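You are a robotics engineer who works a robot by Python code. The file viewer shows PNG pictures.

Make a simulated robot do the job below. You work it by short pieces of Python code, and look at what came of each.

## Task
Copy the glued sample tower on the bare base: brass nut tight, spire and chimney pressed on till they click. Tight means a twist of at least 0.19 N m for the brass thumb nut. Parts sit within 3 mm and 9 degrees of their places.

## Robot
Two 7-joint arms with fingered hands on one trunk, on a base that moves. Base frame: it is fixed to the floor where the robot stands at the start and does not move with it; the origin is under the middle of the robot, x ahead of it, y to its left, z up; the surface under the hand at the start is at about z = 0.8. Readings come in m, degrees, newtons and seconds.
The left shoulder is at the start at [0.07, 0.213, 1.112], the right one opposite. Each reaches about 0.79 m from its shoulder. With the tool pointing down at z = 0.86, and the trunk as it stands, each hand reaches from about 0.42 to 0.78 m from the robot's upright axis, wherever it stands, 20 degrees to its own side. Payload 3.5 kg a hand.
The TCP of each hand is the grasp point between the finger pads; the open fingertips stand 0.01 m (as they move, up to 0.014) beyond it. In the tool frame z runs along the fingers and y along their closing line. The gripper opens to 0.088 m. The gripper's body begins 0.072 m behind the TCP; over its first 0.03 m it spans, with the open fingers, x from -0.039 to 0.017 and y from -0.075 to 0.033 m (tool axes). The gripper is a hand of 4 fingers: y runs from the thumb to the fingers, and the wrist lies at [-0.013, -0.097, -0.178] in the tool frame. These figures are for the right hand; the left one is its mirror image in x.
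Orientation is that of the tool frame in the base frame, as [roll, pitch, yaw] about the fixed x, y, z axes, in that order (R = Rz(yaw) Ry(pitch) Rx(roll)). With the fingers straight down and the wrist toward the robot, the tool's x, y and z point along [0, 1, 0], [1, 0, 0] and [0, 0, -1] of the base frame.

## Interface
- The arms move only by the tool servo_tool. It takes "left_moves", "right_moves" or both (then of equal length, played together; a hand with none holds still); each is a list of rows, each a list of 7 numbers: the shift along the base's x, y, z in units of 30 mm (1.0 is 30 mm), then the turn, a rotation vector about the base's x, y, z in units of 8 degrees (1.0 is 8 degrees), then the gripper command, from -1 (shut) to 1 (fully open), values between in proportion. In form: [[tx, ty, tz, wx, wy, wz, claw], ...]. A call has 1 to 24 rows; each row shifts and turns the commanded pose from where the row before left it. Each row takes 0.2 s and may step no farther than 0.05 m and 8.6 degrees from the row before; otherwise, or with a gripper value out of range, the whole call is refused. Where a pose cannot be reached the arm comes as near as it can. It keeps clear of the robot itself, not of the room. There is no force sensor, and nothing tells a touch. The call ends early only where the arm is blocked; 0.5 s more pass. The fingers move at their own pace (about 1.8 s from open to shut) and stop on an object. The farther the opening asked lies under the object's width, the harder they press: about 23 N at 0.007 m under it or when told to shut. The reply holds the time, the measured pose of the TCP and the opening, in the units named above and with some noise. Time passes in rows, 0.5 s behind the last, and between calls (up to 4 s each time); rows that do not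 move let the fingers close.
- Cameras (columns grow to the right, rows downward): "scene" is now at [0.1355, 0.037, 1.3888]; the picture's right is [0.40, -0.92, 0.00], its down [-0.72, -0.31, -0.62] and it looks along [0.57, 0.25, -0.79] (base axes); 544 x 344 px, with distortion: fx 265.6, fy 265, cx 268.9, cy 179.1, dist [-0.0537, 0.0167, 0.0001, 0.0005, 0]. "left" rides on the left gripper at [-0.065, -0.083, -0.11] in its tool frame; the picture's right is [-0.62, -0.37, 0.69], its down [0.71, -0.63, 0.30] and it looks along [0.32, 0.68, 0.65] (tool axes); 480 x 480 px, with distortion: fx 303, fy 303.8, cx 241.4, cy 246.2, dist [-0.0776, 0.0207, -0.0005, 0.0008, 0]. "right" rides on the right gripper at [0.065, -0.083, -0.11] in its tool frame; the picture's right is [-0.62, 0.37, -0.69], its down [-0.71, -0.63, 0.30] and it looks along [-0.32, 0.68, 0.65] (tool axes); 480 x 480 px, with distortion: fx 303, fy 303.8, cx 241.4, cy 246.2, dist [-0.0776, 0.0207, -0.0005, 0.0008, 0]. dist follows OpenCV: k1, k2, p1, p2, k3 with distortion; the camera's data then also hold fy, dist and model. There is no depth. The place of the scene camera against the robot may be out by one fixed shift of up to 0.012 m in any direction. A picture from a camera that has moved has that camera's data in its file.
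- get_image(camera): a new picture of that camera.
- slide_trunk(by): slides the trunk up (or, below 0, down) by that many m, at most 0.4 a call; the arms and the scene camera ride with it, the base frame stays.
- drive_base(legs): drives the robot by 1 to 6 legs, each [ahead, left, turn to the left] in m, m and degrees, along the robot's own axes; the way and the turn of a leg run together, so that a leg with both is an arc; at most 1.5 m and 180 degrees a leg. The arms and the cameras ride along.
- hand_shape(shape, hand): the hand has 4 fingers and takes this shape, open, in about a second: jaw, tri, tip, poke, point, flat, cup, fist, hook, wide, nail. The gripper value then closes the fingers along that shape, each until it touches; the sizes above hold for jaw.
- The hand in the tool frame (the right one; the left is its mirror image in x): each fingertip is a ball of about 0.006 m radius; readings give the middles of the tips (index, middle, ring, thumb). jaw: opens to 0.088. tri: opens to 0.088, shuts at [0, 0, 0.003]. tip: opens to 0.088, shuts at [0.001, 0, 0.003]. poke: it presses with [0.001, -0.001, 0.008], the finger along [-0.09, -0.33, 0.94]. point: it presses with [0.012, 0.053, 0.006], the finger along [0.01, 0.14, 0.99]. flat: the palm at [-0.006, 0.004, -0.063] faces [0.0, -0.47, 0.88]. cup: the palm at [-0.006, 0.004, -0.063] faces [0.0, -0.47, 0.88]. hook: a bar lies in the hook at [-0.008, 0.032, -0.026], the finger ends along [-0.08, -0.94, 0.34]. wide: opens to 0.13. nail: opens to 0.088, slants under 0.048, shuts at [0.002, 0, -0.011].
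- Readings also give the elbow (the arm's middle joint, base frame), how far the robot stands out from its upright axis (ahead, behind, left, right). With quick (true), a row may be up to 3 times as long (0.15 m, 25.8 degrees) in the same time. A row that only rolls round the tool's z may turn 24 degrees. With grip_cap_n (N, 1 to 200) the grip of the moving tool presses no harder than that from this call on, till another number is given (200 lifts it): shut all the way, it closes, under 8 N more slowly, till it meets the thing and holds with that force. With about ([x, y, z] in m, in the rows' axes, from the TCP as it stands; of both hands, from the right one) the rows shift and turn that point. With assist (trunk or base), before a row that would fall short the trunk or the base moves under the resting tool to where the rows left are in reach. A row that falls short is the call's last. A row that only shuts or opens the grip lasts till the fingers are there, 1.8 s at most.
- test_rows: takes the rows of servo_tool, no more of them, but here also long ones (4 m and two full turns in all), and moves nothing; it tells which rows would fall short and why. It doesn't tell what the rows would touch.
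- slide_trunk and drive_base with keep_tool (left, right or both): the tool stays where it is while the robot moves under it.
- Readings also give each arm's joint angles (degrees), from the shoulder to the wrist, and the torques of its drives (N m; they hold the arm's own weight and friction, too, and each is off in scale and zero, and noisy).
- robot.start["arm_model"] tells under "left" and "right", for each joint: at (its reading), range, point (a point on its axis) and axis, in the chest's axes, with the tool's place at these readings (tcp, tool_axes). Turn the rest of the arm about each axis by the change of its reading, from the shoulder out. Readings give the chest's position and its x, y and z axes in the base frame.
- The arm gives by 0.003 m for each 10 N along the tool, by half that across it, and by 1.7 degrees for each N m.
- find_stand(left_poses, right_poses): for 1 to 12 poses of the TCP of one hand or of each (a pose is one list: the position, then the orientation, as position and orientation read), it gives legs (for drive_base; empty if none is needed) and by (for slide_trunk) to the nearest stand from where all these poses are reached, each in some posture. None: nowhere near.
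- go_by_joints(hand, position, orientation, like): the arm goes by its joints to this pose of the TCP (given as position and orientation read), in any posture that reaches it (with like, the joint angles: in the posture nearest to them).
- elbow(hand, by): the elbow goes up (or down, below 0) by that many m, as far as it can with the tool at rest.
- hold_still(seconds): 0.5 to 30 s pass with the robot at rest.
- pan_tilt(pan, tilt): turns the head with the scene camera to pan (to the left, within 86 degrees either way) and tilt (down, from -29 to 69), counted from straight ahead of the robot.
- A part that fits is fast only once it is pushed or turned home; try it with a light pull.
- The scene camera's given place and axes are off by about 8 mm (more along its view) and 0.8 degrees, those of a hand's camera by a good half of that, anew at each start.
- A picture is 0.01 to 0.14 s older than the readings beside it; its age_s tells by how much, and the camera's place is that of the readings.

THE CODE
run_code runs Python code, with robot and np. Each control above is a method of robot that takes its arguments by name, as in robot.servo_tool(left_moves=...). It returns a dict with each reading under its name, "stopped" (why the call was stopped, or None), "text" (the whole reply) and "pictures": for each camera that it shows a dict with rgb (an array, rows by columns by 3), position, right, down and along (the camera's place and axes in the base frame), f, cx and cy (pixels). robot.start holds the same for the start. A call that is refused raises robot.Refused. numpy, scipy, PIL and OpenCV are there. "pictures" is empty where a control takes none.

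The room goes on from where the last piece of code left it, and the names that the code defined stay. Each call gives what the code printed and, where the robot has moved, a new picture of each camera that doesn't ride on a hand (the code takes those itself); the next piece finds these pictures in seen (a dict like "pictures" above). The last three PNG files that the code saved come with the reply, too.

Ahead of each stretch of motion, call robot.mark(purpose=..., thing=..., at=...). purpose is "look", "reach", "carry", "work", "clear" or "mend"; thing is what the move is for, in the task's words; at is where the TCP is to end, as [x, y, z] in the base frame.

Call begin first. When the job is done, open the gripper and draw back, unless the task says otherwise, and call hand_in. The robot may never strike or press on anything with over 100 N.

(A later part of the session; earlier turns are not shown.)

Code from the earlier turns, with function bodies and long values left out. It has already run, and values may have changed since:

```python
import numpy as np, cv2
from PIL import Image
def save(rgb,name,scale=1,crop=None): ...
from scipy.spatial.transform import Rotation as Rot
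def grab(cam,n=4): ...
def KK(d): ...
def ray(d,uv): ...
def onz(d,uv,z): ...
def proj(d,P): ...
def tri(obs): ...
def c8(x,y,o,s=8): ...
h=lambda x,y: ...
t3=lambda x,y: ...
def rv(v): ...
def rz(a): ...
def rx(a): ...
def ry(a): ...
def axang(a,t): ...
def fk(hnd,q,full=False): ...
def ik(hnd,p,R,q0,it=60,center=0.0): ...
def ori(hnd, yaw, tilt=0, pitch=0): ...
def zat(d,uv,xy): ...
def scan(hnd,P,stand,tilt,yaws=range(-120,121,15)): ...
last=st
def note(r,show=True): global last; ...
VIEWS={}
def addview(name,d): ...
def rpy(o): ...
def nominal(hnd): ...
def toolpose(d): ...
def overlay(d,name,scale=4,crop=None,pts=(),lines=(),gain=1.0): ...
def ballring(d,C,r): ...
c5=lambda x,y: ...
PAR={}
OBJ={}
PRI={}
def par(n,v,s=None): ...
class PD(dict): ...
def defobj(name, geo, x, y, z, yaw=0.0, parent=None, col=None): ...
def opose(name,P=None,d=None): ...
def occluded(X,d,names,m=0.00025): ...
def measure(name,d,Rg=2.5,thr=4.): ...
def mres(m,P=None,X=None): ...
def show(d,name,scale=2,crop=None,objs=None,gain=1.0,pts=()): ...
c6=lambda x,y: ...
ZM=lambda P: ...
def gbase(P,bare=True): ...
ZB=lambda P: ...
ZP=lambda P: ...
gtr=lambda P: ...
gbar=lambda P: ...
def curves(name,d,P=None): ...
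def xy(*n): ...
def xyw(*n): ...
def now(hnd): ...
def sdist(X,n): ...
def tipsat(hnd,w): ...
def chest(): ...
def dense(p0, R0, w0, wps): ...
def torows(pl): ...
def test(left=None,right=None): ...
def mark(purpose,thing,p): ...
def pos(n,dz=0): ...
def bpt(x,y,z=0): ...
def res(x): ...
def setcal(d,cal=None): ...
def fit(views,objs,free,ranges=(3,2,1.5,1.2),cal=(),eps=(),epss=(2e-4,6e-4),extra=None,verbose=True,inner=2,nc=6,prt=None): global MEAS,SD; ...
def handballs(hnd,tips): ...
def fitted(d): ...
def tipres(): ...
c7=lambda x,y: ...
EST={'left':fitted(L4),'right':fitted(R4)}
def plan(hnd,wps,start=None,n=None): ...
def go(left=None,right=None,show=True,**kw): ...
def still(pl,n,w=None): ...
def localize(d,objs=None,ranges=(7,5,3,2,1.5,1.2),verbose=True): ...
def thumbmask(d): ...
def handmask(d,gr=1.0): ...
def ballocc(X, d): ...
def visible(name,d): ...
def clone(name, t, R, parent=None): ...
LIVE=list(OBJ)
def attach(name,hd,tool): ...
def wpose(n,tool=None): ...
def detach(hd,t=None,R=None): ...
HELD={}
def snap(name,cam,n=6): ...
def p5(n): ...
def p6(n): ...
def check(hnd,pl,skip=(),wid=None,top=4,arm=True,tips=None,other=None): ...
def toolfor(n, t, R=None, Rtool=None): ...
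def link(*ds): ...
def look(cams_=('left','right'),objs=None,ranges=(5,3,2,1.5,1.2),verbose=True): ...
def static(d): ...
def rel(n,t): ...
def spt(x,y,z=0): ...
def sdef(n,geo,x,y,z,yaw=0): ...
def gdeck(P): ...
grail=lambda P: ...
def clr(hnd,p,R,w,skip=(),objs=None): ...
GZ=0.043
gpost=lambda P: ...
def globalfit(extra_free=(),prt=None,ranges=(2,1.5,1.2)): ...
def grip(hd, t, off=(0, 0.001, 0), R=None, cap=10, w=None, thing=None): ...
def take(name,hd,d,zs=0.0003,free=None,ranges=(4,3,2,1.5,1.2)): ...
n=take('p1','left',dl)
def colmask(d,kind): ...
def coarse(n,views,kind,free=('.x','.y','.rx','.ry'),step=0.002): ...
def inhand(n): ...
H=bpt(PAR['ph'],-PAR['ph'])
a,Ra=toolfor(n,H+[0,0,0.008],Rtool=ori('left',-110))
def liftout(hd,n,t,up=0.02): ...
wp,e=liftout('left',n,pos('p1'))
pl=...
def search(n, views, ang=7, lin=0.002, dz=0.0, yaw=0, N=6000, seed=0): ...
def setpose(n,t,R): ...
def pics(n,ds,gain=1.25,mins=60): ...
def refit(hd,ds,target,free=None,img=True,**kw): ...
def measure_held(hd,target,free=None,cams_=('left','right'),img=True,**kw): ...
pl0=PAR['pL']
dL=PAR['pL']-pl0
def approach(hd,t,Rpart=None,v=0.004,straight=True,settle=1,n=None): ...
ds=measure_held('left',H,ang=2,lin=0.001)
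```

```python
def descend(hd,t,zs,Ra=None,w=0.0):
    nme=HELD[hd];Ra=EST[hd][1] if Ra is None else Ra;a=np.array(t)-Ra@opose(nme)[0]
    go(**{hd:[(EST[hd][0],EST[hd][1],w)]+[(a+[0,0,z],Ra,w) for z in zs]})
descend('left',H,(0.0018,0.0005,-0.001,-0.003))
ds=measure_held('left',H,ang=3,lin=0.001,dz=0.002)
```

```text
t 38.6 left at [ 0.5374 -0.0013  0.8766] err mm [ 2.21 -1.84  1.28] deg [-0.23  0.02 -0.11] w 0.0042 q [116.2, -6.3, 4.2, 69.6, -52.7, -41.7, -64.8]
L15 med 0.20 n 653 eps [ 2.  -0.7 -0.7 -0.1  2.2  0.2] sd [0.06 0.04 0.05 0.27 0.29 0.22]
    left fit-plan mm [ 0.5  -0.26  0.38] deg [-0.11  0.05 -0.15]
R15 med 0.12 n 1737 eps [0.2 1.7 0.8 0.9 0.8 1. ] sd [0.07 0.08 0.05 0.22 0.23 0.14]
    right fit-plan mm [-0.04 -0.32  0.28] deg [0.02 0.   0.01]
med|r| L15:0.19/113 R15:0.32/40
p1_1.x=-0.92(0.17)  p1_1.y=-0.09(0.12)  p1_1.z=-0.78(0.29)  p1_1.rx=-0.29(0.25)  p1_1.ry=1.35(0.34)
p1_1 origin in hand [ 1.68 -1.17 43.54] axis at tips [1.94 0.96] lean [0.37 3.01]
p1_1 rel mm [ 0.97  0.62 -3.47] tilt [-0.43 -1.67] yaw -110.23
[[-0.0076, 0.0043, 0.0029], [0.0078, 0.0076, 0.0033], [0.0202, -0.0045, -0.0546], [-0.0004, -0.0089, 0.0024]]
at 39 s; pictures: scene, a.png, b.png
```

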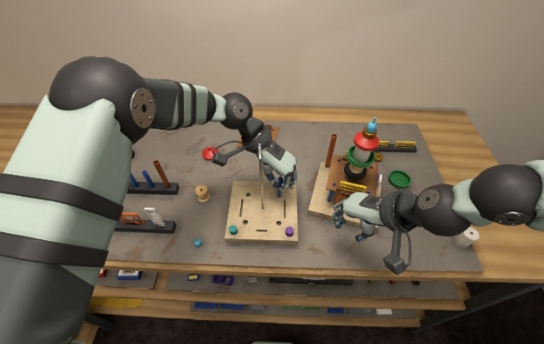

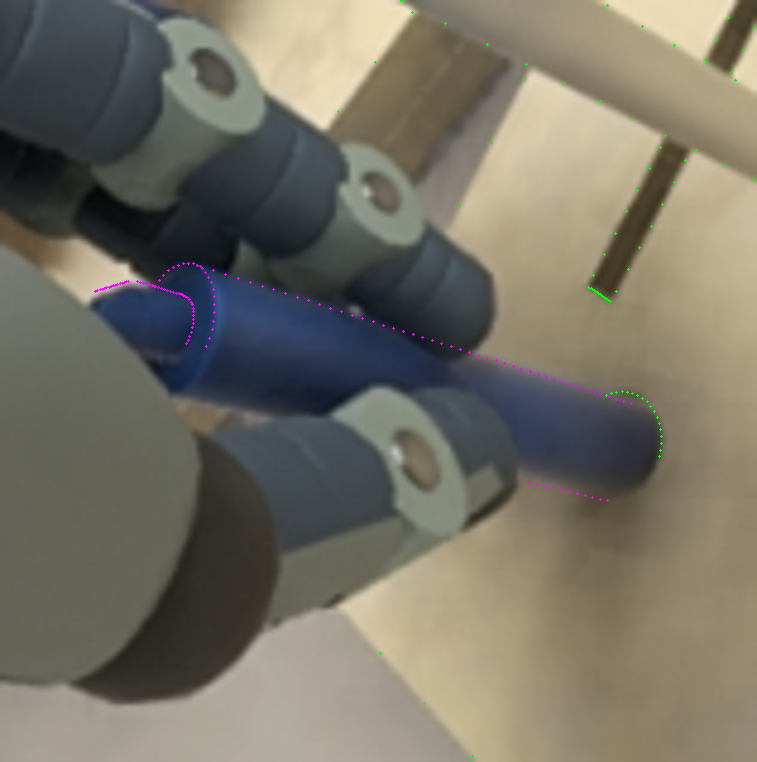

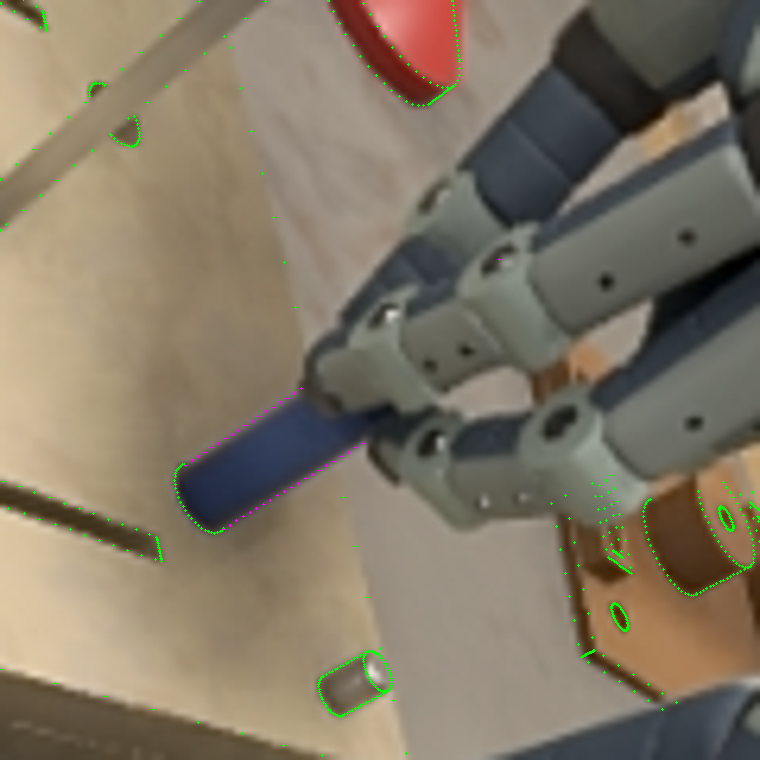

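```python
def seat(hd,dz,w,c=(0,0,0),n=3):
    p,R=EST[hd];pl=[(p,R,0.0)]+[(p+np.array(c)*min(1,2*u)+[0,0,-dz*u],R,0.0) for u in list(np.linspace(0,1,n+1)[1:])+[1]]
    go(**{hd:still(pl,1,w)})
seat('left',0.0085,0.024,c=(-0.0004,0,0))
detach('left',H+[0,0,-0.011],np.eye(3))
e=EST['left'][0];g=pos('p2',GZ)+[-0.001,0,0]
pl=plan('left',[dict(p=e+[0,0,0.03],v=0.018,r=0.002,R=ori('left',-110)),dict(p=e+[0.004,0,0.075],v=0.03,r=0.025),dict(p=[0.60,0.12,0.96],R=ori('left',-85),r=0.05,w=0.028),dict(p=[0.60,0.34,0.975],R=ori('left',-20),r=0.05),dict(p=g+[0,0,0.085],R=ori('left',0),r=0.025),dict(p=g+[0,0,0.05],v=0.02)])
check('left',pl,top=6)
mark('reach','second blue post',g)
go(still(pl,1))
dl,=look(('left',))
pl=plan('left',[dict(p=g+[0,0,0.03],R=ori('left',0),v=0.015,r=0.005),dict(p=g,w=0.024,v=0.015)]);check('left',pl)
go(still(pl,1))
dl,dr=look()
p,R=EST['left'];print('post in tool',R.T@(pos('p2',GZ)-p)*1e3)
show(dl,'a.png',3,(150,150,480,400),gain=1.2);show(dr,'b.png',3,(100,0,350,230),gain=1.2)
```

```text
t 41.0 left at [ 0.5349 -0.0007  0.8669] err mm [-0.43 -1.02 -0.26] deg [-0.09  0.01 -0.01] w 0.0244 q [114.9, -6.5, 3.9, 69.2, -52.4, -41.1, -65.4]
left rows 20 margin 17 err 0.0000 [('p1_2', 5.8, 1, 32), ('p2', 15.7, 19, 32), ('rod', 24.4, 0, 46), ('base', 26.0, 0, 32), ('pin', 26.7, 0, 32), ('p3', 33.5, 19, 21)]
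t 46.4 left at [0.5556 0.4092 0.9086] err mm [0.93 0.21 0.06] deg [0.08 0.02 0.08] w 0.0277 q [142.3, 21.8, -26.5, 102.5, -20.1, -2.3, -26.9]
L16 med 0.19 n 950 eps [ 1.4  1.1  0.5  1.3  1.  -0.1] sd [0.05 0.05 0.04 0.24 0.28 0.23]
    left fit-plan mm [ 0.18  0.06 -1.59] deg [0.01 0.01 0.02]
left rows 5 margin 30 err 0.0000 [('p2', 6.3, 4, 21), ('rack1', 18.3, 4, 21), ('p3', 26.8, 4, 21), ('mat', 37.4, 4, 21)]
t 47.8 left at [0.5568 0.4071 0.8591] err mm [ 2.14 -1.96  0.6 ] deg [ 0.11  0.02 -0.03] w 0.025 q [134.7, 24.2, -24.0, 100.9, -20.7, 3.3, -28.3]
L17 med 0.21 n 620 eps [ 0.3  1.6 -0.4  0.4  0.8 -1.2] sd [0.06 0.05 0.04 0.31 0.39 0.39]
    left fit-plan mm [ 0.76 -1.27  0.12] deg [ 0.02  0.02 -0.01]
R17 med 0.14 n 2103 eps [ 0.1  0.7  0.8 -0.6  0.3 -2. ] sd [0.07 0.07 0.05 0.21 0.21 0.14]
    right fit-plan mm [-0.09  1.12  0.2 ] deg [-0.08 -0.01 -0.01]
post in tool [1.2735 0.2445 0.1195]
at 48 s; pictures: scene, a.png, b.png
```

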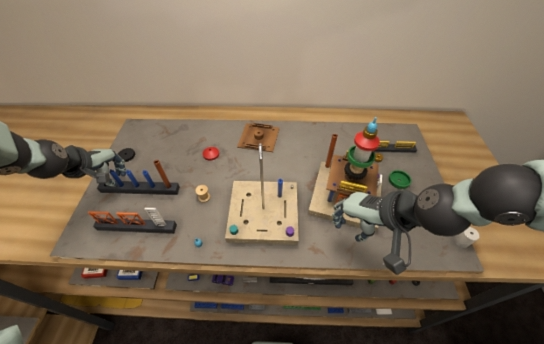

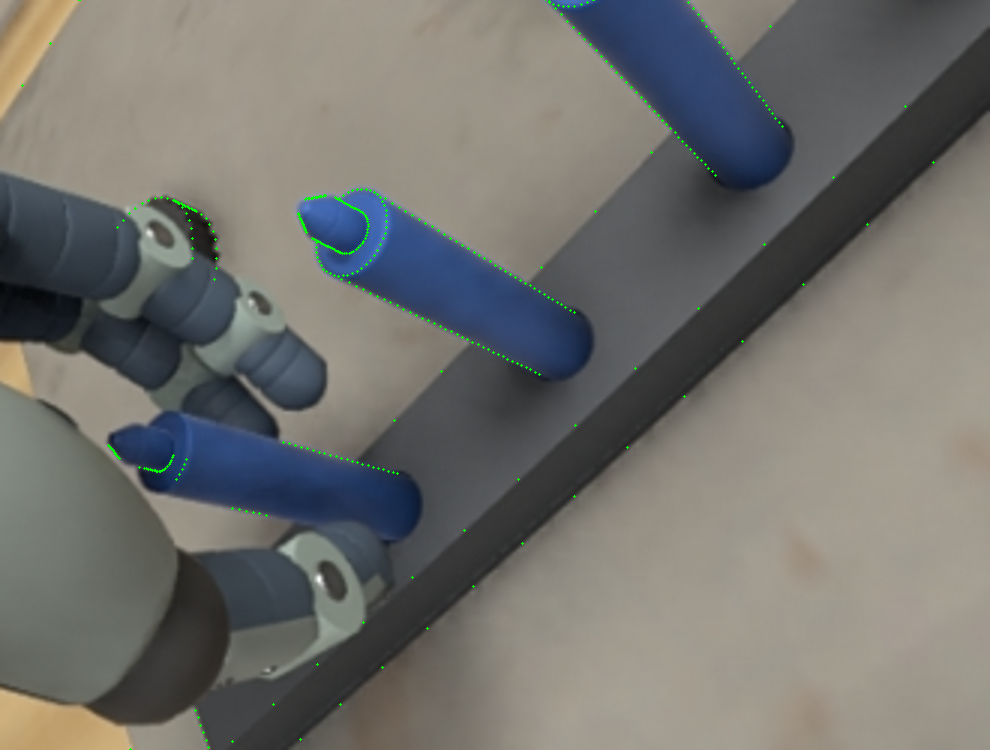

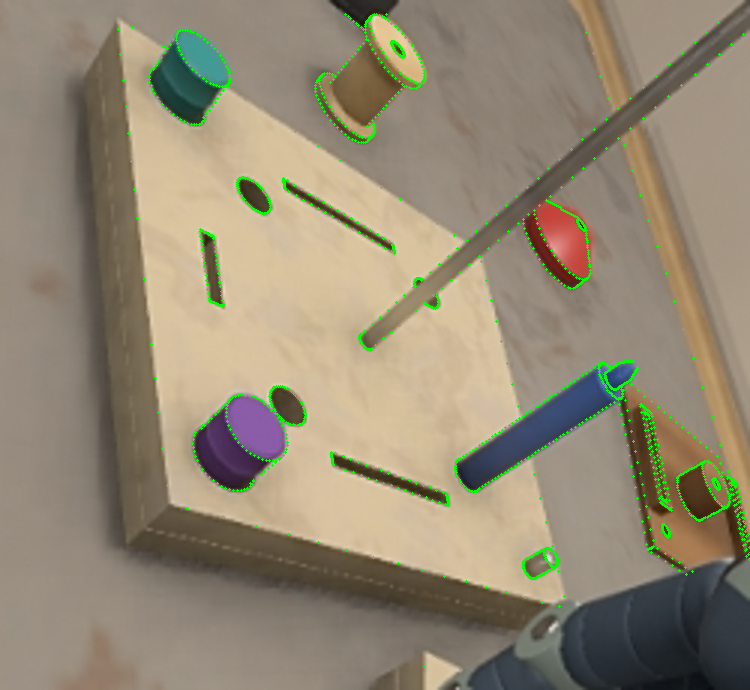

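```python
def take(name,hd,d,ang=3,free=None,lin=0.0005,yaw=0):
    localize(d,[o for o in static(d) if o!=name],ranges=(2,1.5,1.2),verbose=False);EST[hd]=fitted(d);d['tool'][hd]=EST[hd]
    n=attach(name,hd,EST[hd]);d['objs']=[o for o in d['objs'] if o!=name]+[n];d.pop('maskh',None);inhand(n);return n
def grip_take(name,hd,t,off=(0.0004,0.0005,0),cap=10,R=None):
    grip(hd,t,off,R,cap);d,=look((hd,),objs=[o for o in LIVE if o not in(name,'stower') and not OBJ[o]['parent']]);n=take(name,hd,d);return n,d
n,dl=grip_take('p2','left',pos('p2',GZ))
show(dl,'c.png',4,(150,220,340,380),gain=1.2)
H=bpt(-PAR['ph'],-PAR['ph']);a,Ra=toolfor(n,H+[0,0,0.008],Rtool=ori('left',-45));e=EST['left'][0]
pl=plan('left',[dict(p=e+[0,0,0.02],v=0.012,r=0.002),dict(p=e+[0,0,0.055],v=0.03,r=0.02),dict(p=[0.497,0.35,0.935],R=ori('left',-10),r=0.04),dict(p=[0.47,0.15,0.935],R=ori('left',-35),r=0.05),dict(p=[0.425,0.04,0.925],R=Ra,r=0.03),dict(p=a+[-0.005,0.002,0.022],R=Ra,r=0.015,v=0.025),dict(p=a,v=0.012)])
check('left',pl,top=7,skip=('rack1',));test(pl)
```

```text
t 49.8 left at [0.5542 0.4077 0.8591] err mm [-1.   -0.98  0.58] deg [0.1  0.03 0.11] w 0.0048 q [134.9, 24.2, -24.1, 101.1, -20.7, 3.4, -28.4]
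[[-0.007, 0.0074, 0.0029], [0.0077, 0.0059, 0.0032], [0.0217, -0.006, -0.0473], [-0.0004, -0.0119, 0.0026]]
L18 med 0.19 n 565 eps [-0.4  0.3  0.3  2.2  0.7 -0.4] sd [0.06 0.05 0.04 0.31 0.37 0.4 ]
    left fit-plan mm [-0.62 -0.73  0.54] deg [ 0.02 -0.03  0.02]
p2_1 origin in hand [ 1.1   1.11 43.54] axis at tips [1.12 1.12] lean [0.04 0.01]
left rows 18 margin 10 err 0.0000 [('base', 8.0, 17, 'part'), ('rod', 12.7, 17, 50), ('mat', 14.6, 1, 'part'), ('p3', 18.1, 3, 'part'), ('purple_2', 18.8, 16, 'part'), ('lad', 31.5, 7, 'part'), ('teal_2', 35.9, 12, 'part')]
left every row is in reach
left fingertips at the last pose, as now bent (base frame): [[0.428, 0.167, 0.884], [0.433, 0.181, 0.884], [0.427, 0.197, 0.934], [0.414, 0.18, 0.885]]
at 50 s; pictures: scene, c.png
```

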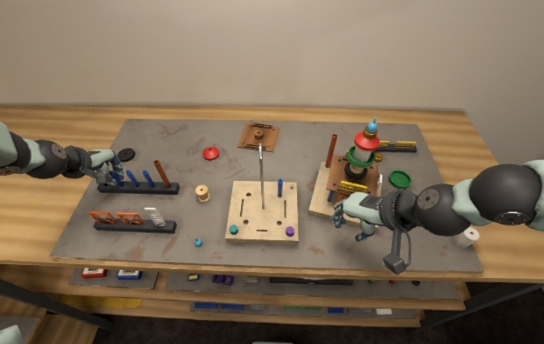

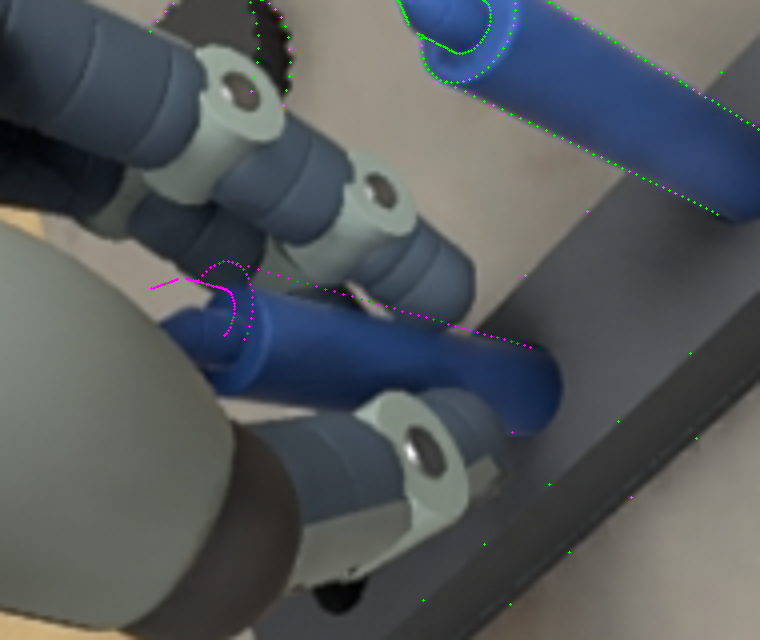

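```python
def leanfit(n,d,rng=5):
    # the part still stands in its rack: it can only lean about its foot
    o=OBJ[n];t,R=opose(n);best=None
    hd=o['parent'];tp=np.array(last[hd+'_fingertips'])
    yc=(tp[:2,1].mean()+tp[3,1])/2+0.0009;xc=(tp[1,1]-tp[0,1])*0.4*(1 if hd=='left' else -1)
    z=np.array([xc,yc,0.003])-t;z/=np.linalg.norm(z);ax=np.cross(R[:,2],z);setpose(n,t,rv(ax)@R)
    for k in('.x','.y','.z'): PRI[n+k]=(0,0.0004)
    for k in('.rx','.ry'): PRI[n+k]=(0,0.02)
    fit([d],[n],p5(n),ranges=(4,3,2,1.5,1.2));inhand(n)
    for k in p5(n): PRI.pop(k,None)
def unbind(hd,n,foot):
    t,R=opose(n);u=(0.003-t[2])/R[2,2];c=t+u*R[:,2];p,Rt=EST[hd];cw=p+Rt@c;sh=np.r_[foot[:2]-cw[:2],0]
    setpose(n,np.array([c[0],c[1],t[2]]),rv(np.cross(R[:,2],[0,0,-1.]))@R);print('shift',sh*1e3)
    return p+sh
leanfit(n,dl);show(dl,'c.png',4,(150,220,340,380),gain=1.2)
e=unbind('left',n,pos('p2'));a,Ra=toolfor(n,H+[0,0,0.008],Rtool=ori('left',-45))
pl=plan('left',[dict(p=e+[0,0,0.002],v=0.004,r=0.001),dict(p=e+[0,0,0.02],v=0.012,r=0.002),dict(p=e+[0,0,0.055],v=0.03,r=0.02),dict(p=[0.497,0.35,0.935],R=ori('left',-10),r=0.04),dict(p=[0.47,0.15,0.935],R=ori('left',-35),r=0.05),dict(p=[0.425,0.04,0.925],R=Ra,r=0.03),dict(p=a+[-0.005,0.0,0.022],R=Ra,r=0.015,v=0.025),dict(p=a,v=0.012)])
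check('left',pl,top=5,skip=('rack1',))
mark('carry','second blue post',a)
go(still(pl,1))
ds=measure_held('left',H)
```

```text
med|r| L18:0.43/88
p2_1.x=0.14(0.31)  p2_1.y=-0.11(0.28)  p2_1.z=0.03(0.38)  p2_1.rx=-1.04(0.32)  p2_1.ry=-0.33(0.36)
p2_1 origin in hand [ 0.99  1.25 43.5 ] axis at tips [ 0.03 -1.81] lean [-1.35 -4.32]
shift [2.9331 1.0892 0.    ]
left rows 19 margin 10 err 0.0000 [('mat', 7.9, 1, 'part'), ('base', 8.0, 18, 'part'), ('rod', 11.4, 18, 50), ('purple_2', 18.2, 17, 'part'), ('p3', 18.9, 4, 'part')]
t 55.0 left at [ 0.4638 -0.0026  0.8866] err mm [ 1.83  0.01 -0.47] deg [ 0.13 -0.08  0.07] w 0.0064 q [143.3, -8.9, 20.6, 122.6, -9.6, 13.9, -24.5]
L19 med 0.13 n 508 eps [-0.3  0.7 -0.8  0.2  2.  -0.3] sd [0.1  0.09 0.07 0.43 0.51 0.28]
    left fit-plan mm [ 1.25  0.8  -0.16] deg [0.12 0.03 0.04]
R19 med 0.15 n 1799 eps [ 2.   1.3 -0.2  1.6 -0.  -0.1] sd [0.08 0.08 0.05 0.23 0.23 0.15]
    right fit-plan mm [ 0.01 -1.06 -0.18] deg [ 0.08 -0.    0.01]
med|r| L19:0.36/135 R19:0.25/223
p2_1.x=-0.52(0.07)  p2_1.y=-0.19(0.11)  p2_1.z=0.47(0.07)  p2_1.rx=-0.20(0.12)  p2_1.ry=0.62(0.08)
p2_1 origin in hand [ 0.01 -0.05 43.03] axis at tips [0.91 0.19] lean [1.3  0.34]
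p2_1 rel mm [ 2.45 -0.37  8.31] tilt [1.2  0.55] yaw -45.03
[[-0.007, 0.0074, 0.0029], [0.0077, 0.0059, 0.0032], [0.0208, -0.003, -0.0547], [0.0002, -0.0094, 0.0019]]
at 55 s; pictures: scene, c.png, a.png, b.png
```

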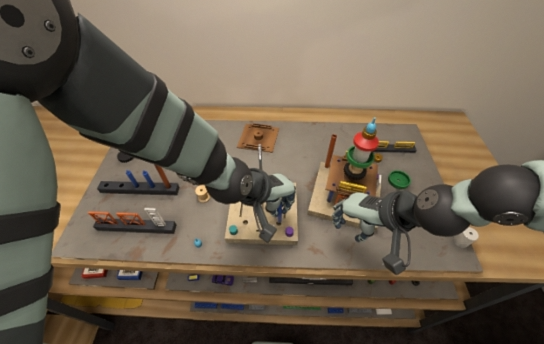

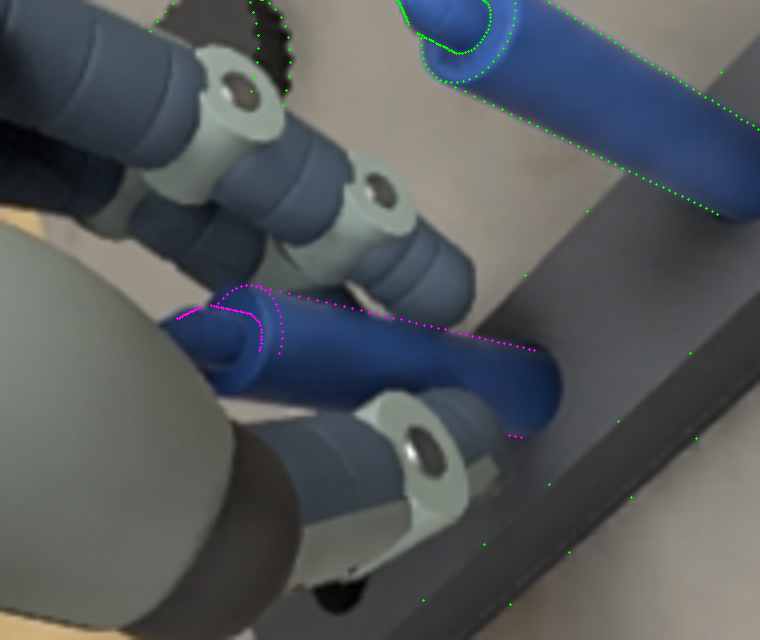

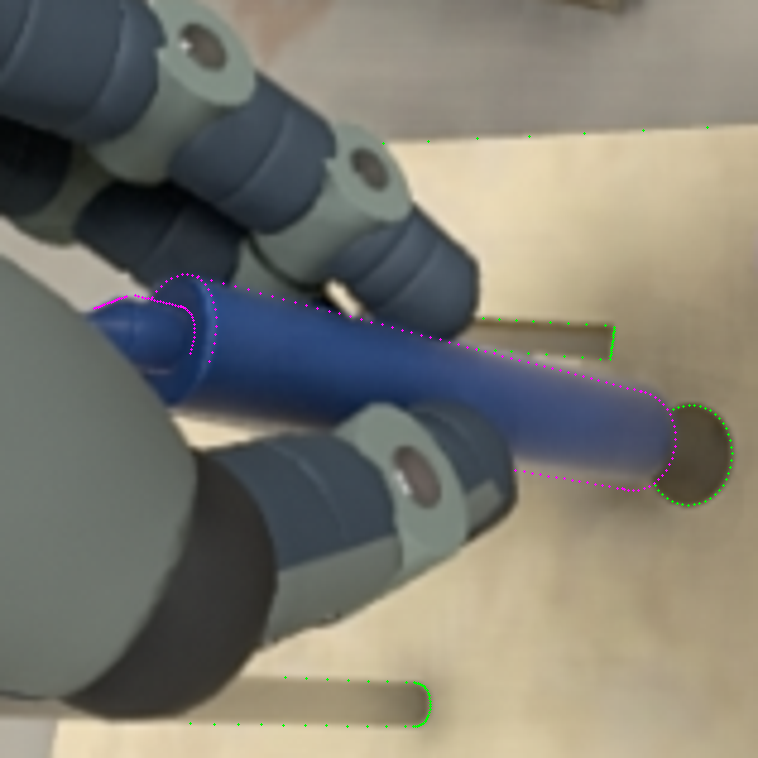

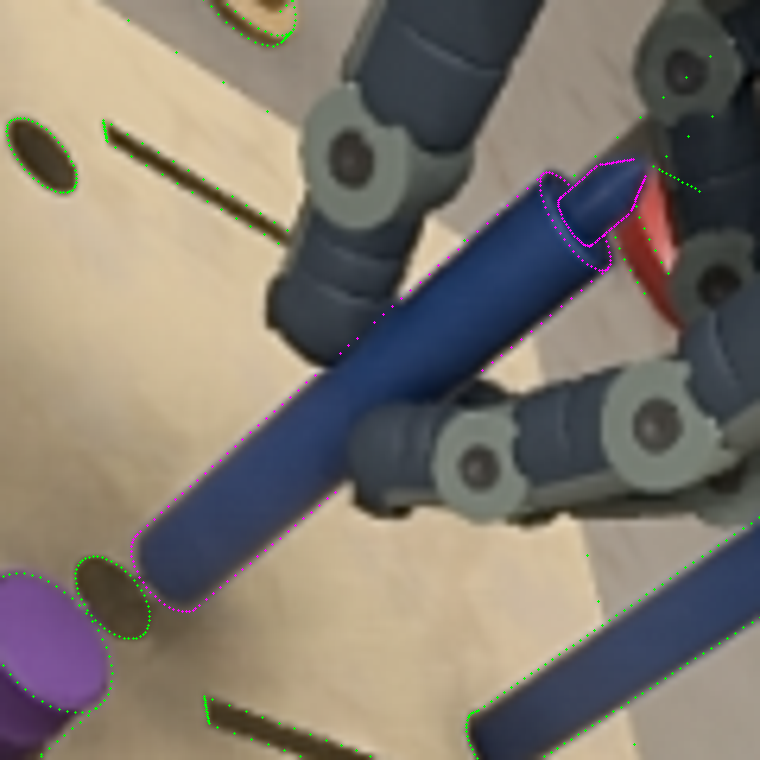

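```python
def slipcheck(hd,d0,d1):
    # image shift of the held part in its own camera between two pictures
    n=HELD[hd];idx,uv,tg,sp=visible(n,d1);M=np.zeros(d1['rgb'].shape[:2],np.uint8)
    if len(uv)<5: return 99
    a=measure(n,d0,3);b=measure(n,d1,3);c,i,j=np.intersect1d(a['idx'],b['idx'],return_indices=True);dd=np.abs(((a['uv'][i]-b['uv'][j])*a['n'][i]).sum(1))
    print('slip px median %.2f 75%% %.2f n %d'%(np.median(dd),np.percentile(dd,75),len(dd)));return np.percentile(dd,75)
def insert(hd,H,depth,w,tol=0.0009,Rpart=None,free=None,start=0.003,cams_=('left','right'),release=True,**kw):
    n=HELD[hd];own=cams_.index(hd)
    for k in range(3):
        approach(hd,H+[0,0,0.002],Rpart);ds=measure_held(hd,H,free,cams_,ang=2,lin=0.001,**kw);r=wpose(n)[0]-H
        if np.hypot(*r[:2])<tol: break
    else: print('NOT ALIGNED');return None
    z0=min(r[2],0.0032);descend(hd,H,(z0*0.5,0.0003,-start*0.4,-start));tgt=EST[hd][0].copy();d1=look(cams_);s=slipcheck(hd,ds[own],d1[own]);pics(n,d1);r=rel(n,H)
    if r[2]>-start+0.0015 or s>1.5: print('CHECK');return None
    if not release: return d1
    seat(hd,depth+r[2]+0.0003,w,c=(-0.6*r[0],-0.6*r[1],0));t,R=wpose(n)
    return detach(hd,H+[0,0,-depth],rz(np.degrees(np.arctan2(R[1,0],R[0,0]))) if Rpart is None else Rpart)
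res=insert('left',H,0.011,0.024);print(res)
```

```text
t 55.9 left at [ 0.4596 -0.0027  0.88  ] err mm [-0.23 -0.91 -0.62] deg [ 0.05 -0.1  -0.1 ] w 0.0051 q [142.9, -10.1, 20.9, 123.9, -8.8, 17.0, -24.3]
L20 med 0.12 n 496 eps [ 0.3  0.4 -0.9 -1.4  1.1 -0.9] sd [0.1  0.1  0.07 0.43 0.5  0.27]
    left fit-plan mm [-1.18 -0.15 -0.53] deg [ 0.07 -0.01 -0.03]
R20 med 0.15 n 1669 eps [ 2.1  1.4 -0.1  1.7 -0.  -0.2] sd [0.08 0.09 0.05 0.25 0.24 0.15]
    right fit-plan mm [-0.06 -0.28 -0.01] deg [ 0.02 -0.01 -0.  ]
med|r| L20:0.32/155 R20:0.19/215
p2_1.x=0.08(0.06)  p2_1.y=-0.17(0.09)  p2_1.z=0.22(0.07)  p2_1.rx=0.12(0.09)  p2_1.ry=-0.41(0.07)
p2_1 origin in hand [-0.45 -0.41 42.8 ] axis at tips [0.72 0.33] lean [1.68 1.05]
p2_1 rel mm [-1.74 -0.17  1.69] tilt [ 0.76 -0.3 ] yaw -45.05
[[-0.007, 0.0074, 0.0029], [0.0077, 0.0059, 0.0032], [0.0208, -0.003, -0.0547], [0.0002, -0.0094, 0.0019]]
t 56.8 left at [ 0.4593 -0.0019  0.8808] err mm [-0.58 -0.37  0.44] deg [ 0.01 -0.22  0.05] w 0.0051 q [142.9, -9.9, 20.8, 124.3, -8.9, 18.3, -24.8]
L21 med 0.13 n 495 eps [-1.3  0.9  0.7  0.3  4.2 -2.3] sd [0.1  0.09 0.07 0.43 0.5  0.28]
    left fit-plan mm [0.35 0.36 0.2 ] deg [-0.08  0.03  0.05]
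R21 med 0.15 n 1659 eps [ 2.1  1.2 -0.   1.5 -0.1 -0.2] sd [0.08 0.09 0.05 0.25 0.24 0.15]
    right fit-plan mm [ 0.11  0.25 -0.05] deg [-0.02  0.01  0.02]
med|r| L21:0.33/146 R21:0.22/219
p2_1.x=0.21(0.08)  p2_1.y=0.31(0.12)  p2_1.z=0.42(0.07)  p2_1.rx=0.74(0.13)  p2_1.ry=-0.53(0.08)
p2_1 origin in hand [ 0.47  0.11 42.41] axis at tips [0.7  0.69] lean [0.34 0.84]
p2_1 rel mm [1.32 0.57 2.63] tilt [-1.06 -0.71] yaw -45.00
[[-0.007, 0.0074, 0.0029], [0.0087, 0.005, 0.0026], [0.0208, -0.003, -0.0547], [0.0002, -0.0094, 0.0019]]
t 57.5 left at [ 0.4599 -0.0018  0.88  ] err mm [ 0.29 -0.56  0.07] deg [-0.06 -0.22  0.09] w 0.0044 q [142.3, -8.9, 20.4, 123.9, -9.9, 17.4, -25.4]
L22 med 0.12 n 482 eps [-0.5  0.3 -0.8  0.4 -0.3  2.5] sd [0.1  0.1  0.07 0.44 0.52 0.27]
    left fit-plan mm [ 0.14 -0.03  0.95] deg [ 0.02 -0.28 -0.01]
R22 med 0.15 n 1662 eps [ 2.1  1.3 -0.1  1.6  0.   0. ] sd [0.08 0.09 0.05 0.25 0.24 0.15]
    right fit-plan mm [-0.03 -0.01  0.06] deg [ 0.01 -0.01 -0.01]
med|r| L22:0.32/149 R22:0.21/228
p2_1.x=-0.51(0.06)  p2_1.y=-1.98(0.08)  p2_1.z=-0.33(0.06)  p2_1.rx=-1.80(0.09)  p2_1.ry=0.31(0.07)
p2_1 origin in hand [-3.31 -0.63 42.62] axis at tips [-0.21  0.52] lean [4.47 1.66]
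p2_1 rel mm [-2.84 -2.17  2.69] tilt [3.22 2.32] yaw -45.04
[[-0.0079, 0.0075, 0.0031], [0.0072, 0.0051, 0.0032], [0.0208, -0.003, -0.0547], [0.0002, -0.0094, 0.0019]]
NOT ALIGNED
None
at 58 s; pictures: scene, a.png, b.png
```

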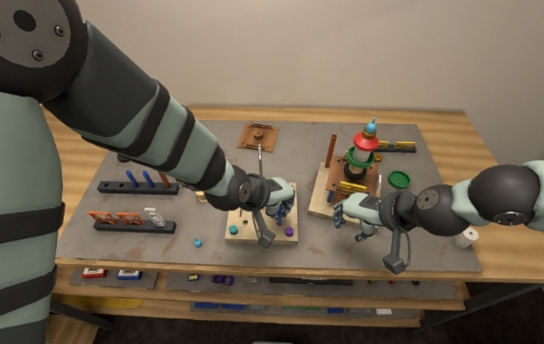

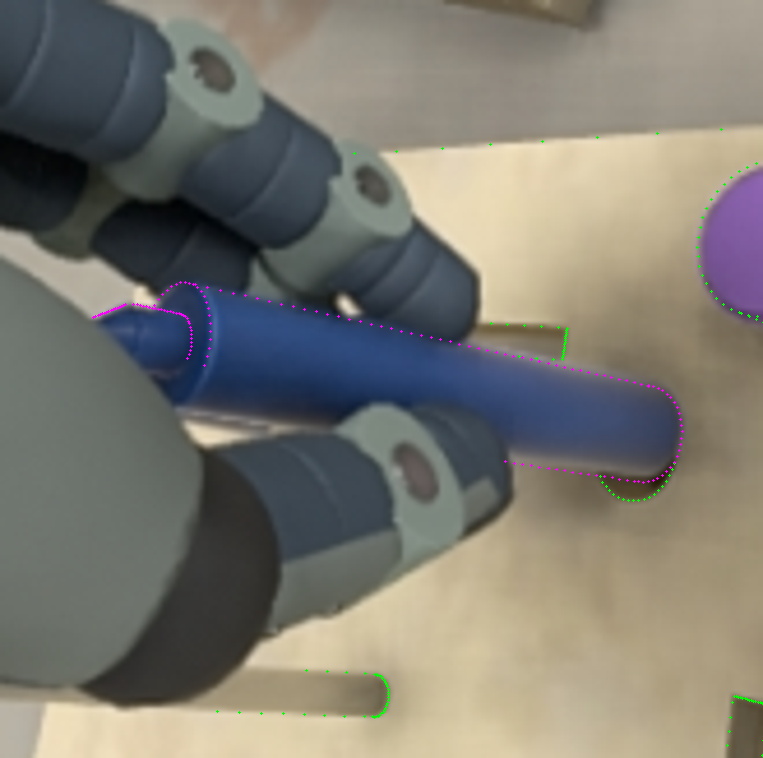

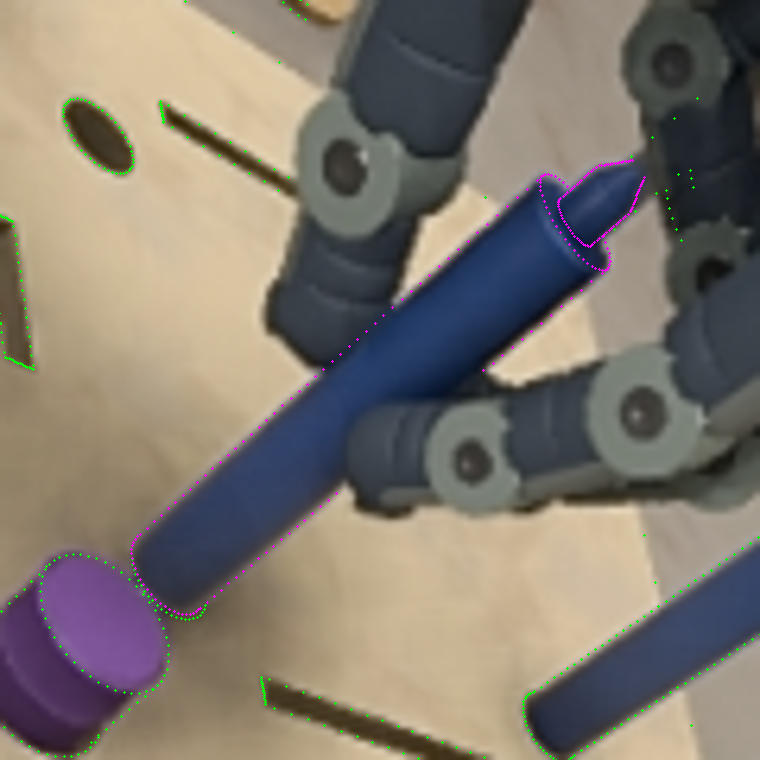

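```python
for k in range(3):
    note(robot.hold_still(seconds=0.5),False);print(last['left_grip_width'])
    ds=look(verbose=False);search(n,ds,ang=4,lin=0.001);fit(ds,[n],p5(n),ranges=(2,1.5,1.2),verbose=False);inhand(n);rel(n,H);print(last['left_fingertips'])
ims=[overlay(VIEWS[v],None,3,(120,190,330,380),gain=1.4) for v in('L19','L21','L22','L23','L24','L25')]
def sheet(ims,name,nc=3):
    w,h_=ims[0].size;S=Image.new('RGB',(w*nc,h_*int(np.ceil(len(ims)/nc))))
    for i,im in enumerate(ims): S.paste(im,((i%nc)*w,(i//nc)*h_))
    S.save(name)
sheet(ims,'a.png')
```

```text
0.0044
p2_1 origin in hand [-3.3  -0.52 42.63] axis at tips [-0.2   0.61] lean [4.48 1.63]
p2_1 rel mm [-2.98 -2.32  2.32] tilt [3.36 2.49] yaw -45.03
[[-0.0079, 0.0075, 0.0031], [0.0072, 0.0051, 0.0032], [0.0208, -0.003, -0.0547], [0.0002, -0.0094, 0.0019]]
0.0044
p2_1 origin in hand [-3.3  -0.54 42.64] axis at tips [-0.18  0.6 ] lean [4.49 1.64]
p2_1 rel mm [-3.03 -2.32  2.3 ] tilt [3.38 2.49] yaw -45.03
[[-0.0079, 0.0075, 0.0031], [0.0072, 0.0051, 0.0032], [0.0208, -0.003, -0.0547], [0.0002, -0.0094, 0.0019]]
0.0044
p2_1 origin in hand [-3.29 -0.52 42.65] axis at tips [-0.18  0.62] lean [4.48 1.64]
p2_1 rel mm [-3.01 -2.31  2.31] tilt [3.37 2.48] yaw -45.04
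[[-0.0079, 0.0075, 0.0031], [0.0072, 0.0051, 0.0032], [0.0208, -0.003, -0.0547], [0.0002, -0.0094, 0.0019]]
at 59 s; pictures: scene, a.png
```

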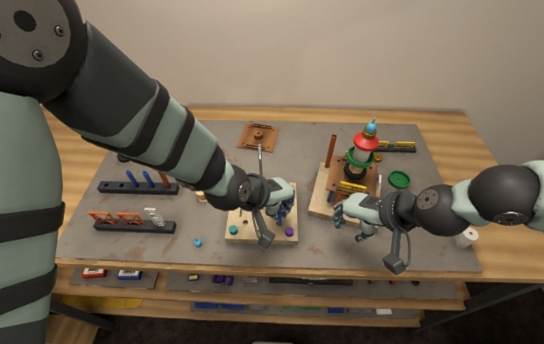

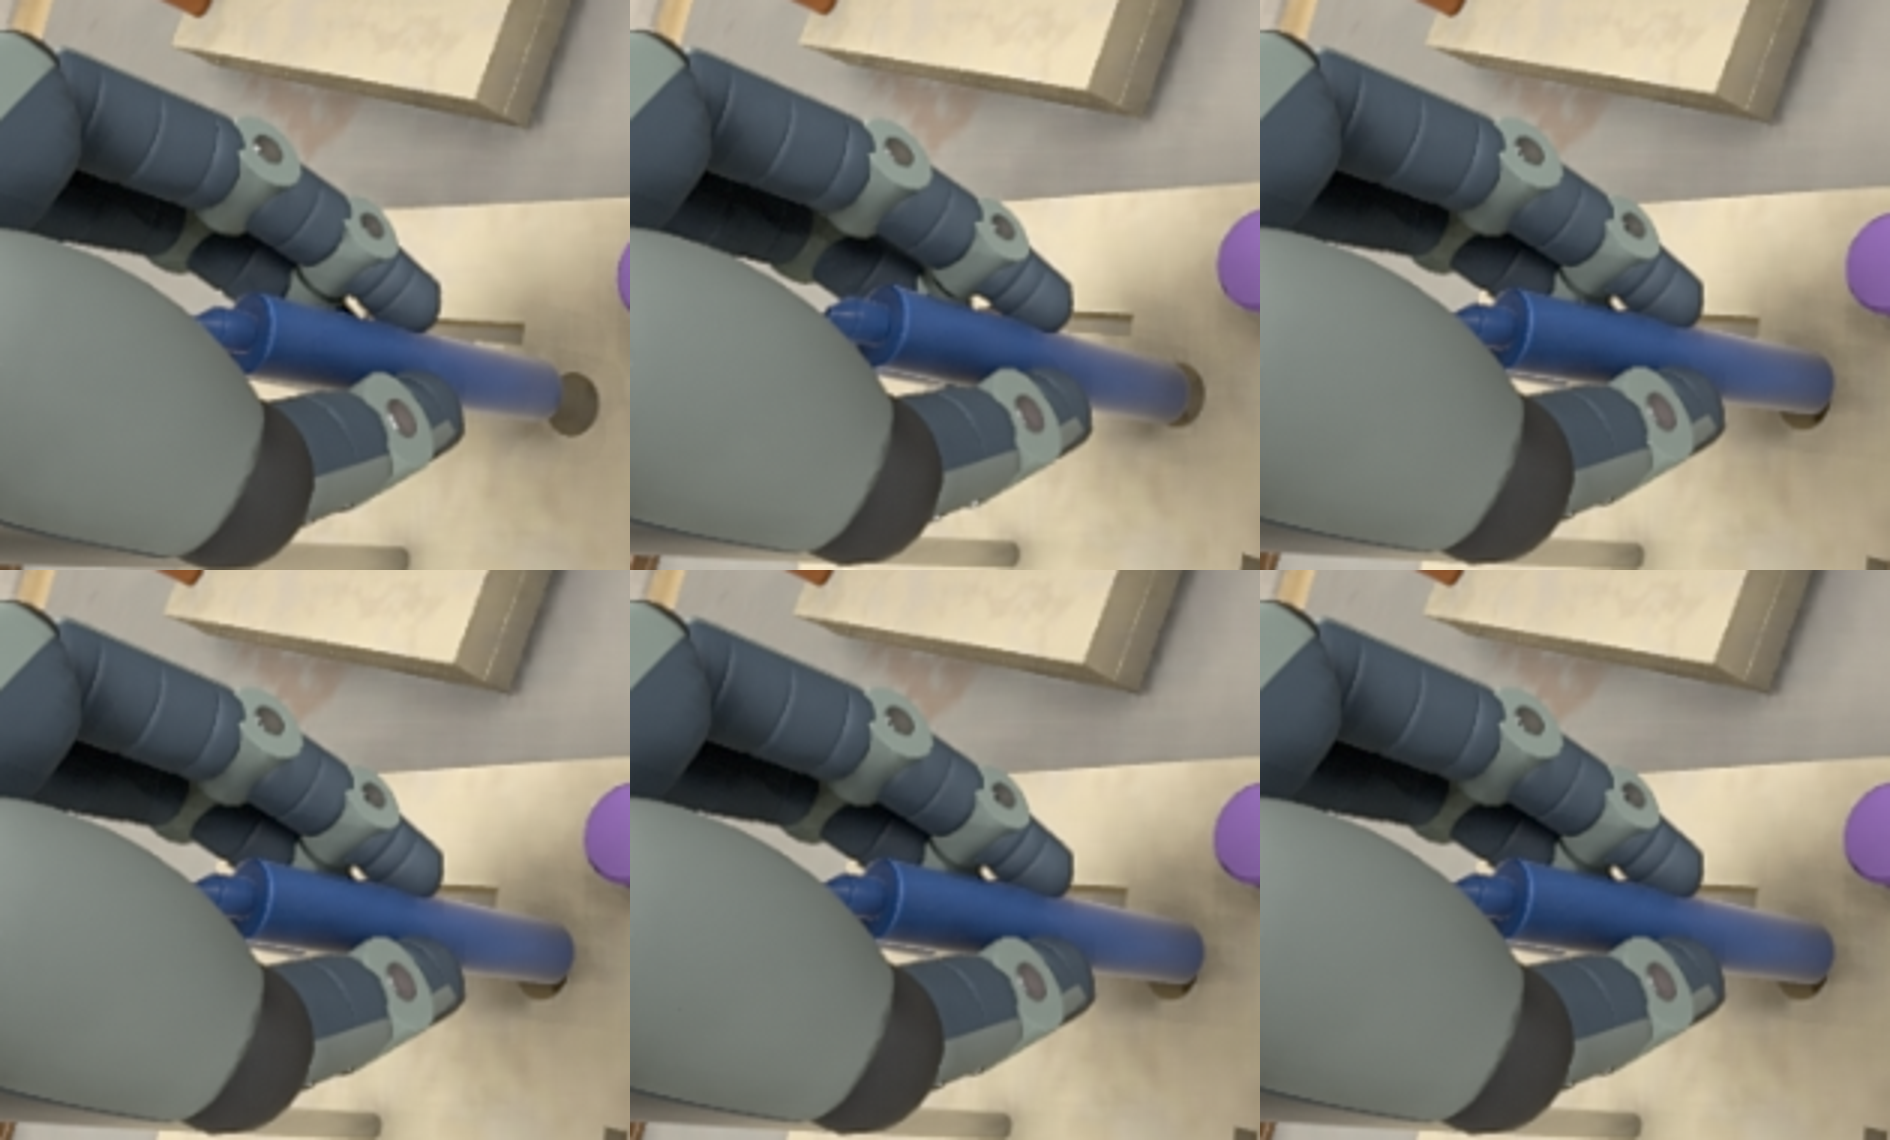

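```python
approach('left',H+[0,0,0.0025],straight=False,n=3)
ds=measure_held('left',H,ang=4,lin=0.001)
```

```text
t 60.3 left at [0.4619 0.0001 0.8818] err mm [-0.74 -0.92  1.02] deg [ 0.   -0.11  0.  ] w 0.0041 q [142.1, -8.5, 19.9, 123.5, -10.2, 16.8, -25.9]
L26 med 0.14 n 497 eps [-0.3  1.1  1.2  0.1  1.6 -0.8] sd [0.1  0.09 0.06 0.43 0.5  0.27]
    left fit-plan mm [ 0.22 -0.17 -0.05] deg [-0.03 -0.01 -0.01]
R26 med 0.14 n 1693 eps [ 2.   1.2 -0.2  1.6  0.1 -0.2] sd [0.08 0.09 0.05 0.24 0.24 0.15]
    right fit-plan mm [-0.1  -0.    0.02] deg [ 0. -0. -0.]
med|r| L26:0.32/150 R26:0.23/223
p2_1.x=0.04(0.08)  p2_1.y=-0.17(0.11)  p2_1.z=0.05(0.07)  p2_1.rx=0.20(0.12)  p2_1.ry=-0.33(0.08)
p2_1 origin in hand [-2.1  -0.63 42.68] axis at tips [-0.47  0.49] lean [2.35 1.62]
p2_1 rel mm [0.99 0.73 2.42] tilt [1.85 1.01] yaw -45.05
[[-0.0074, 0.0076, 0.0029], [0.0081, 0.004, 0.0032], [0.0208, -0.003, -0.0547], [-0.0006, -0.01, 0.0016]]
at 60 s; pictures: scene, a.png, b.png
```

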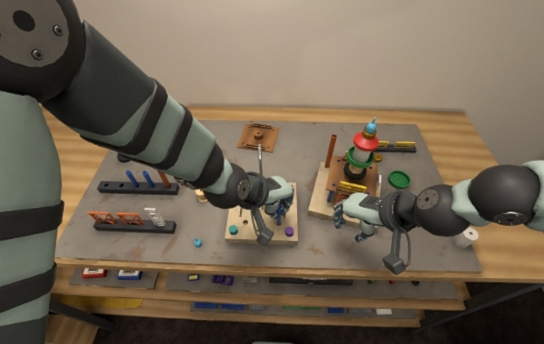

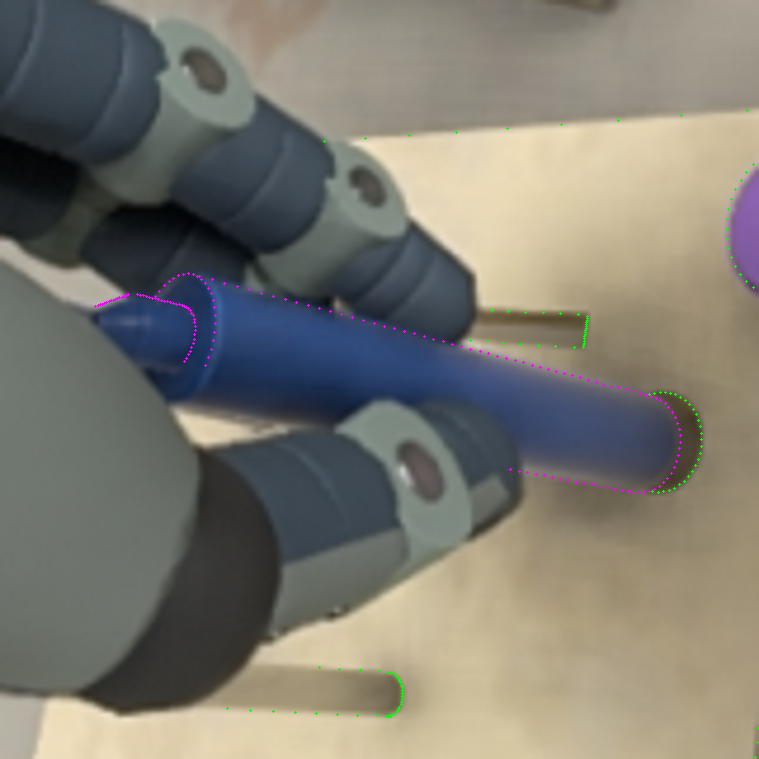

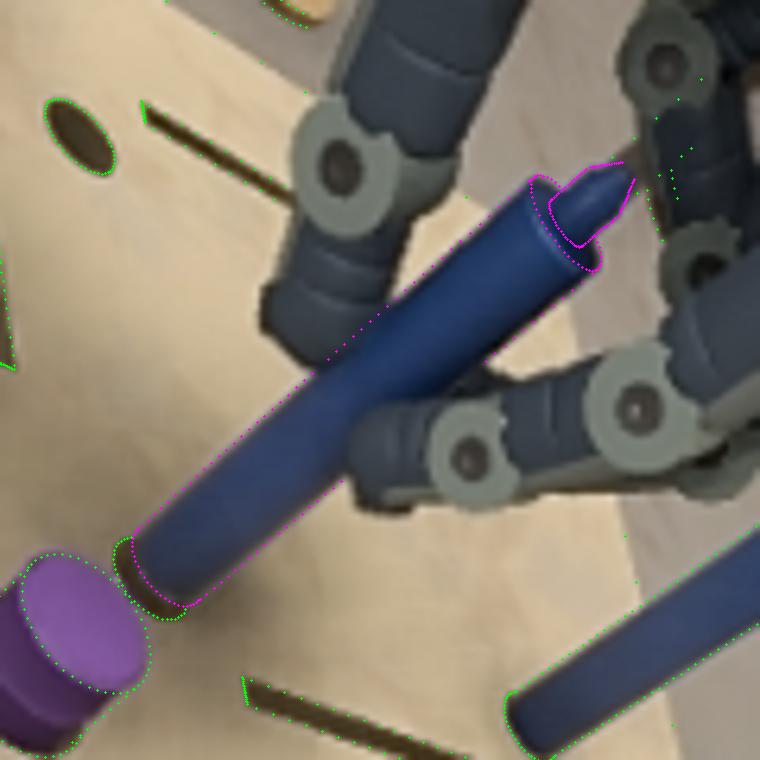

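```python
descend('left',H+[0.0002,0.00015,0],(0.001,-0.0008,-0.003))
d1=look();s=slipcheck('left',ds[0],d1[0]);rel(n,H);pics(n,d1)
```

```text
t 61.0 left at [ 0.4618 -0.      0.8785] err mm [-0.28 -0.3   3.21] deg [-0.04 -0.15  0.02] w 0.0043 q [141.5, -8.7, 19.8, 123.5, -10.2, 17.6, -26.1]
L27 med 0.14 n 489 eps [-0.2  0.9  0.2 -0.1  1.5 -0.4] sd [0.1  0.09 0.06 0.44 0.51 0.28]
    left fit-plan mm [-0.13  0.55  2.75] deg [-0.05 -0.06  0.01]
R27 med 0.15 n 1668 eps [ 2.   1.3  0.   1.6 -0.3 -0.1] sd [0.08 0.09 0.05 0.25 0.24 0.15]
    right fit-plan mm [ 0.05 -0.01  0.03] deg [ 0.  0. -0.]
slip px median 0.80 75% 1.28 n 137
p2_1 rel mm [ 0.11  0.66 -0.25] tilt [1.78 1.06] yaw -45.04
at 61 s; pictures: scene, a.png, b.png
```

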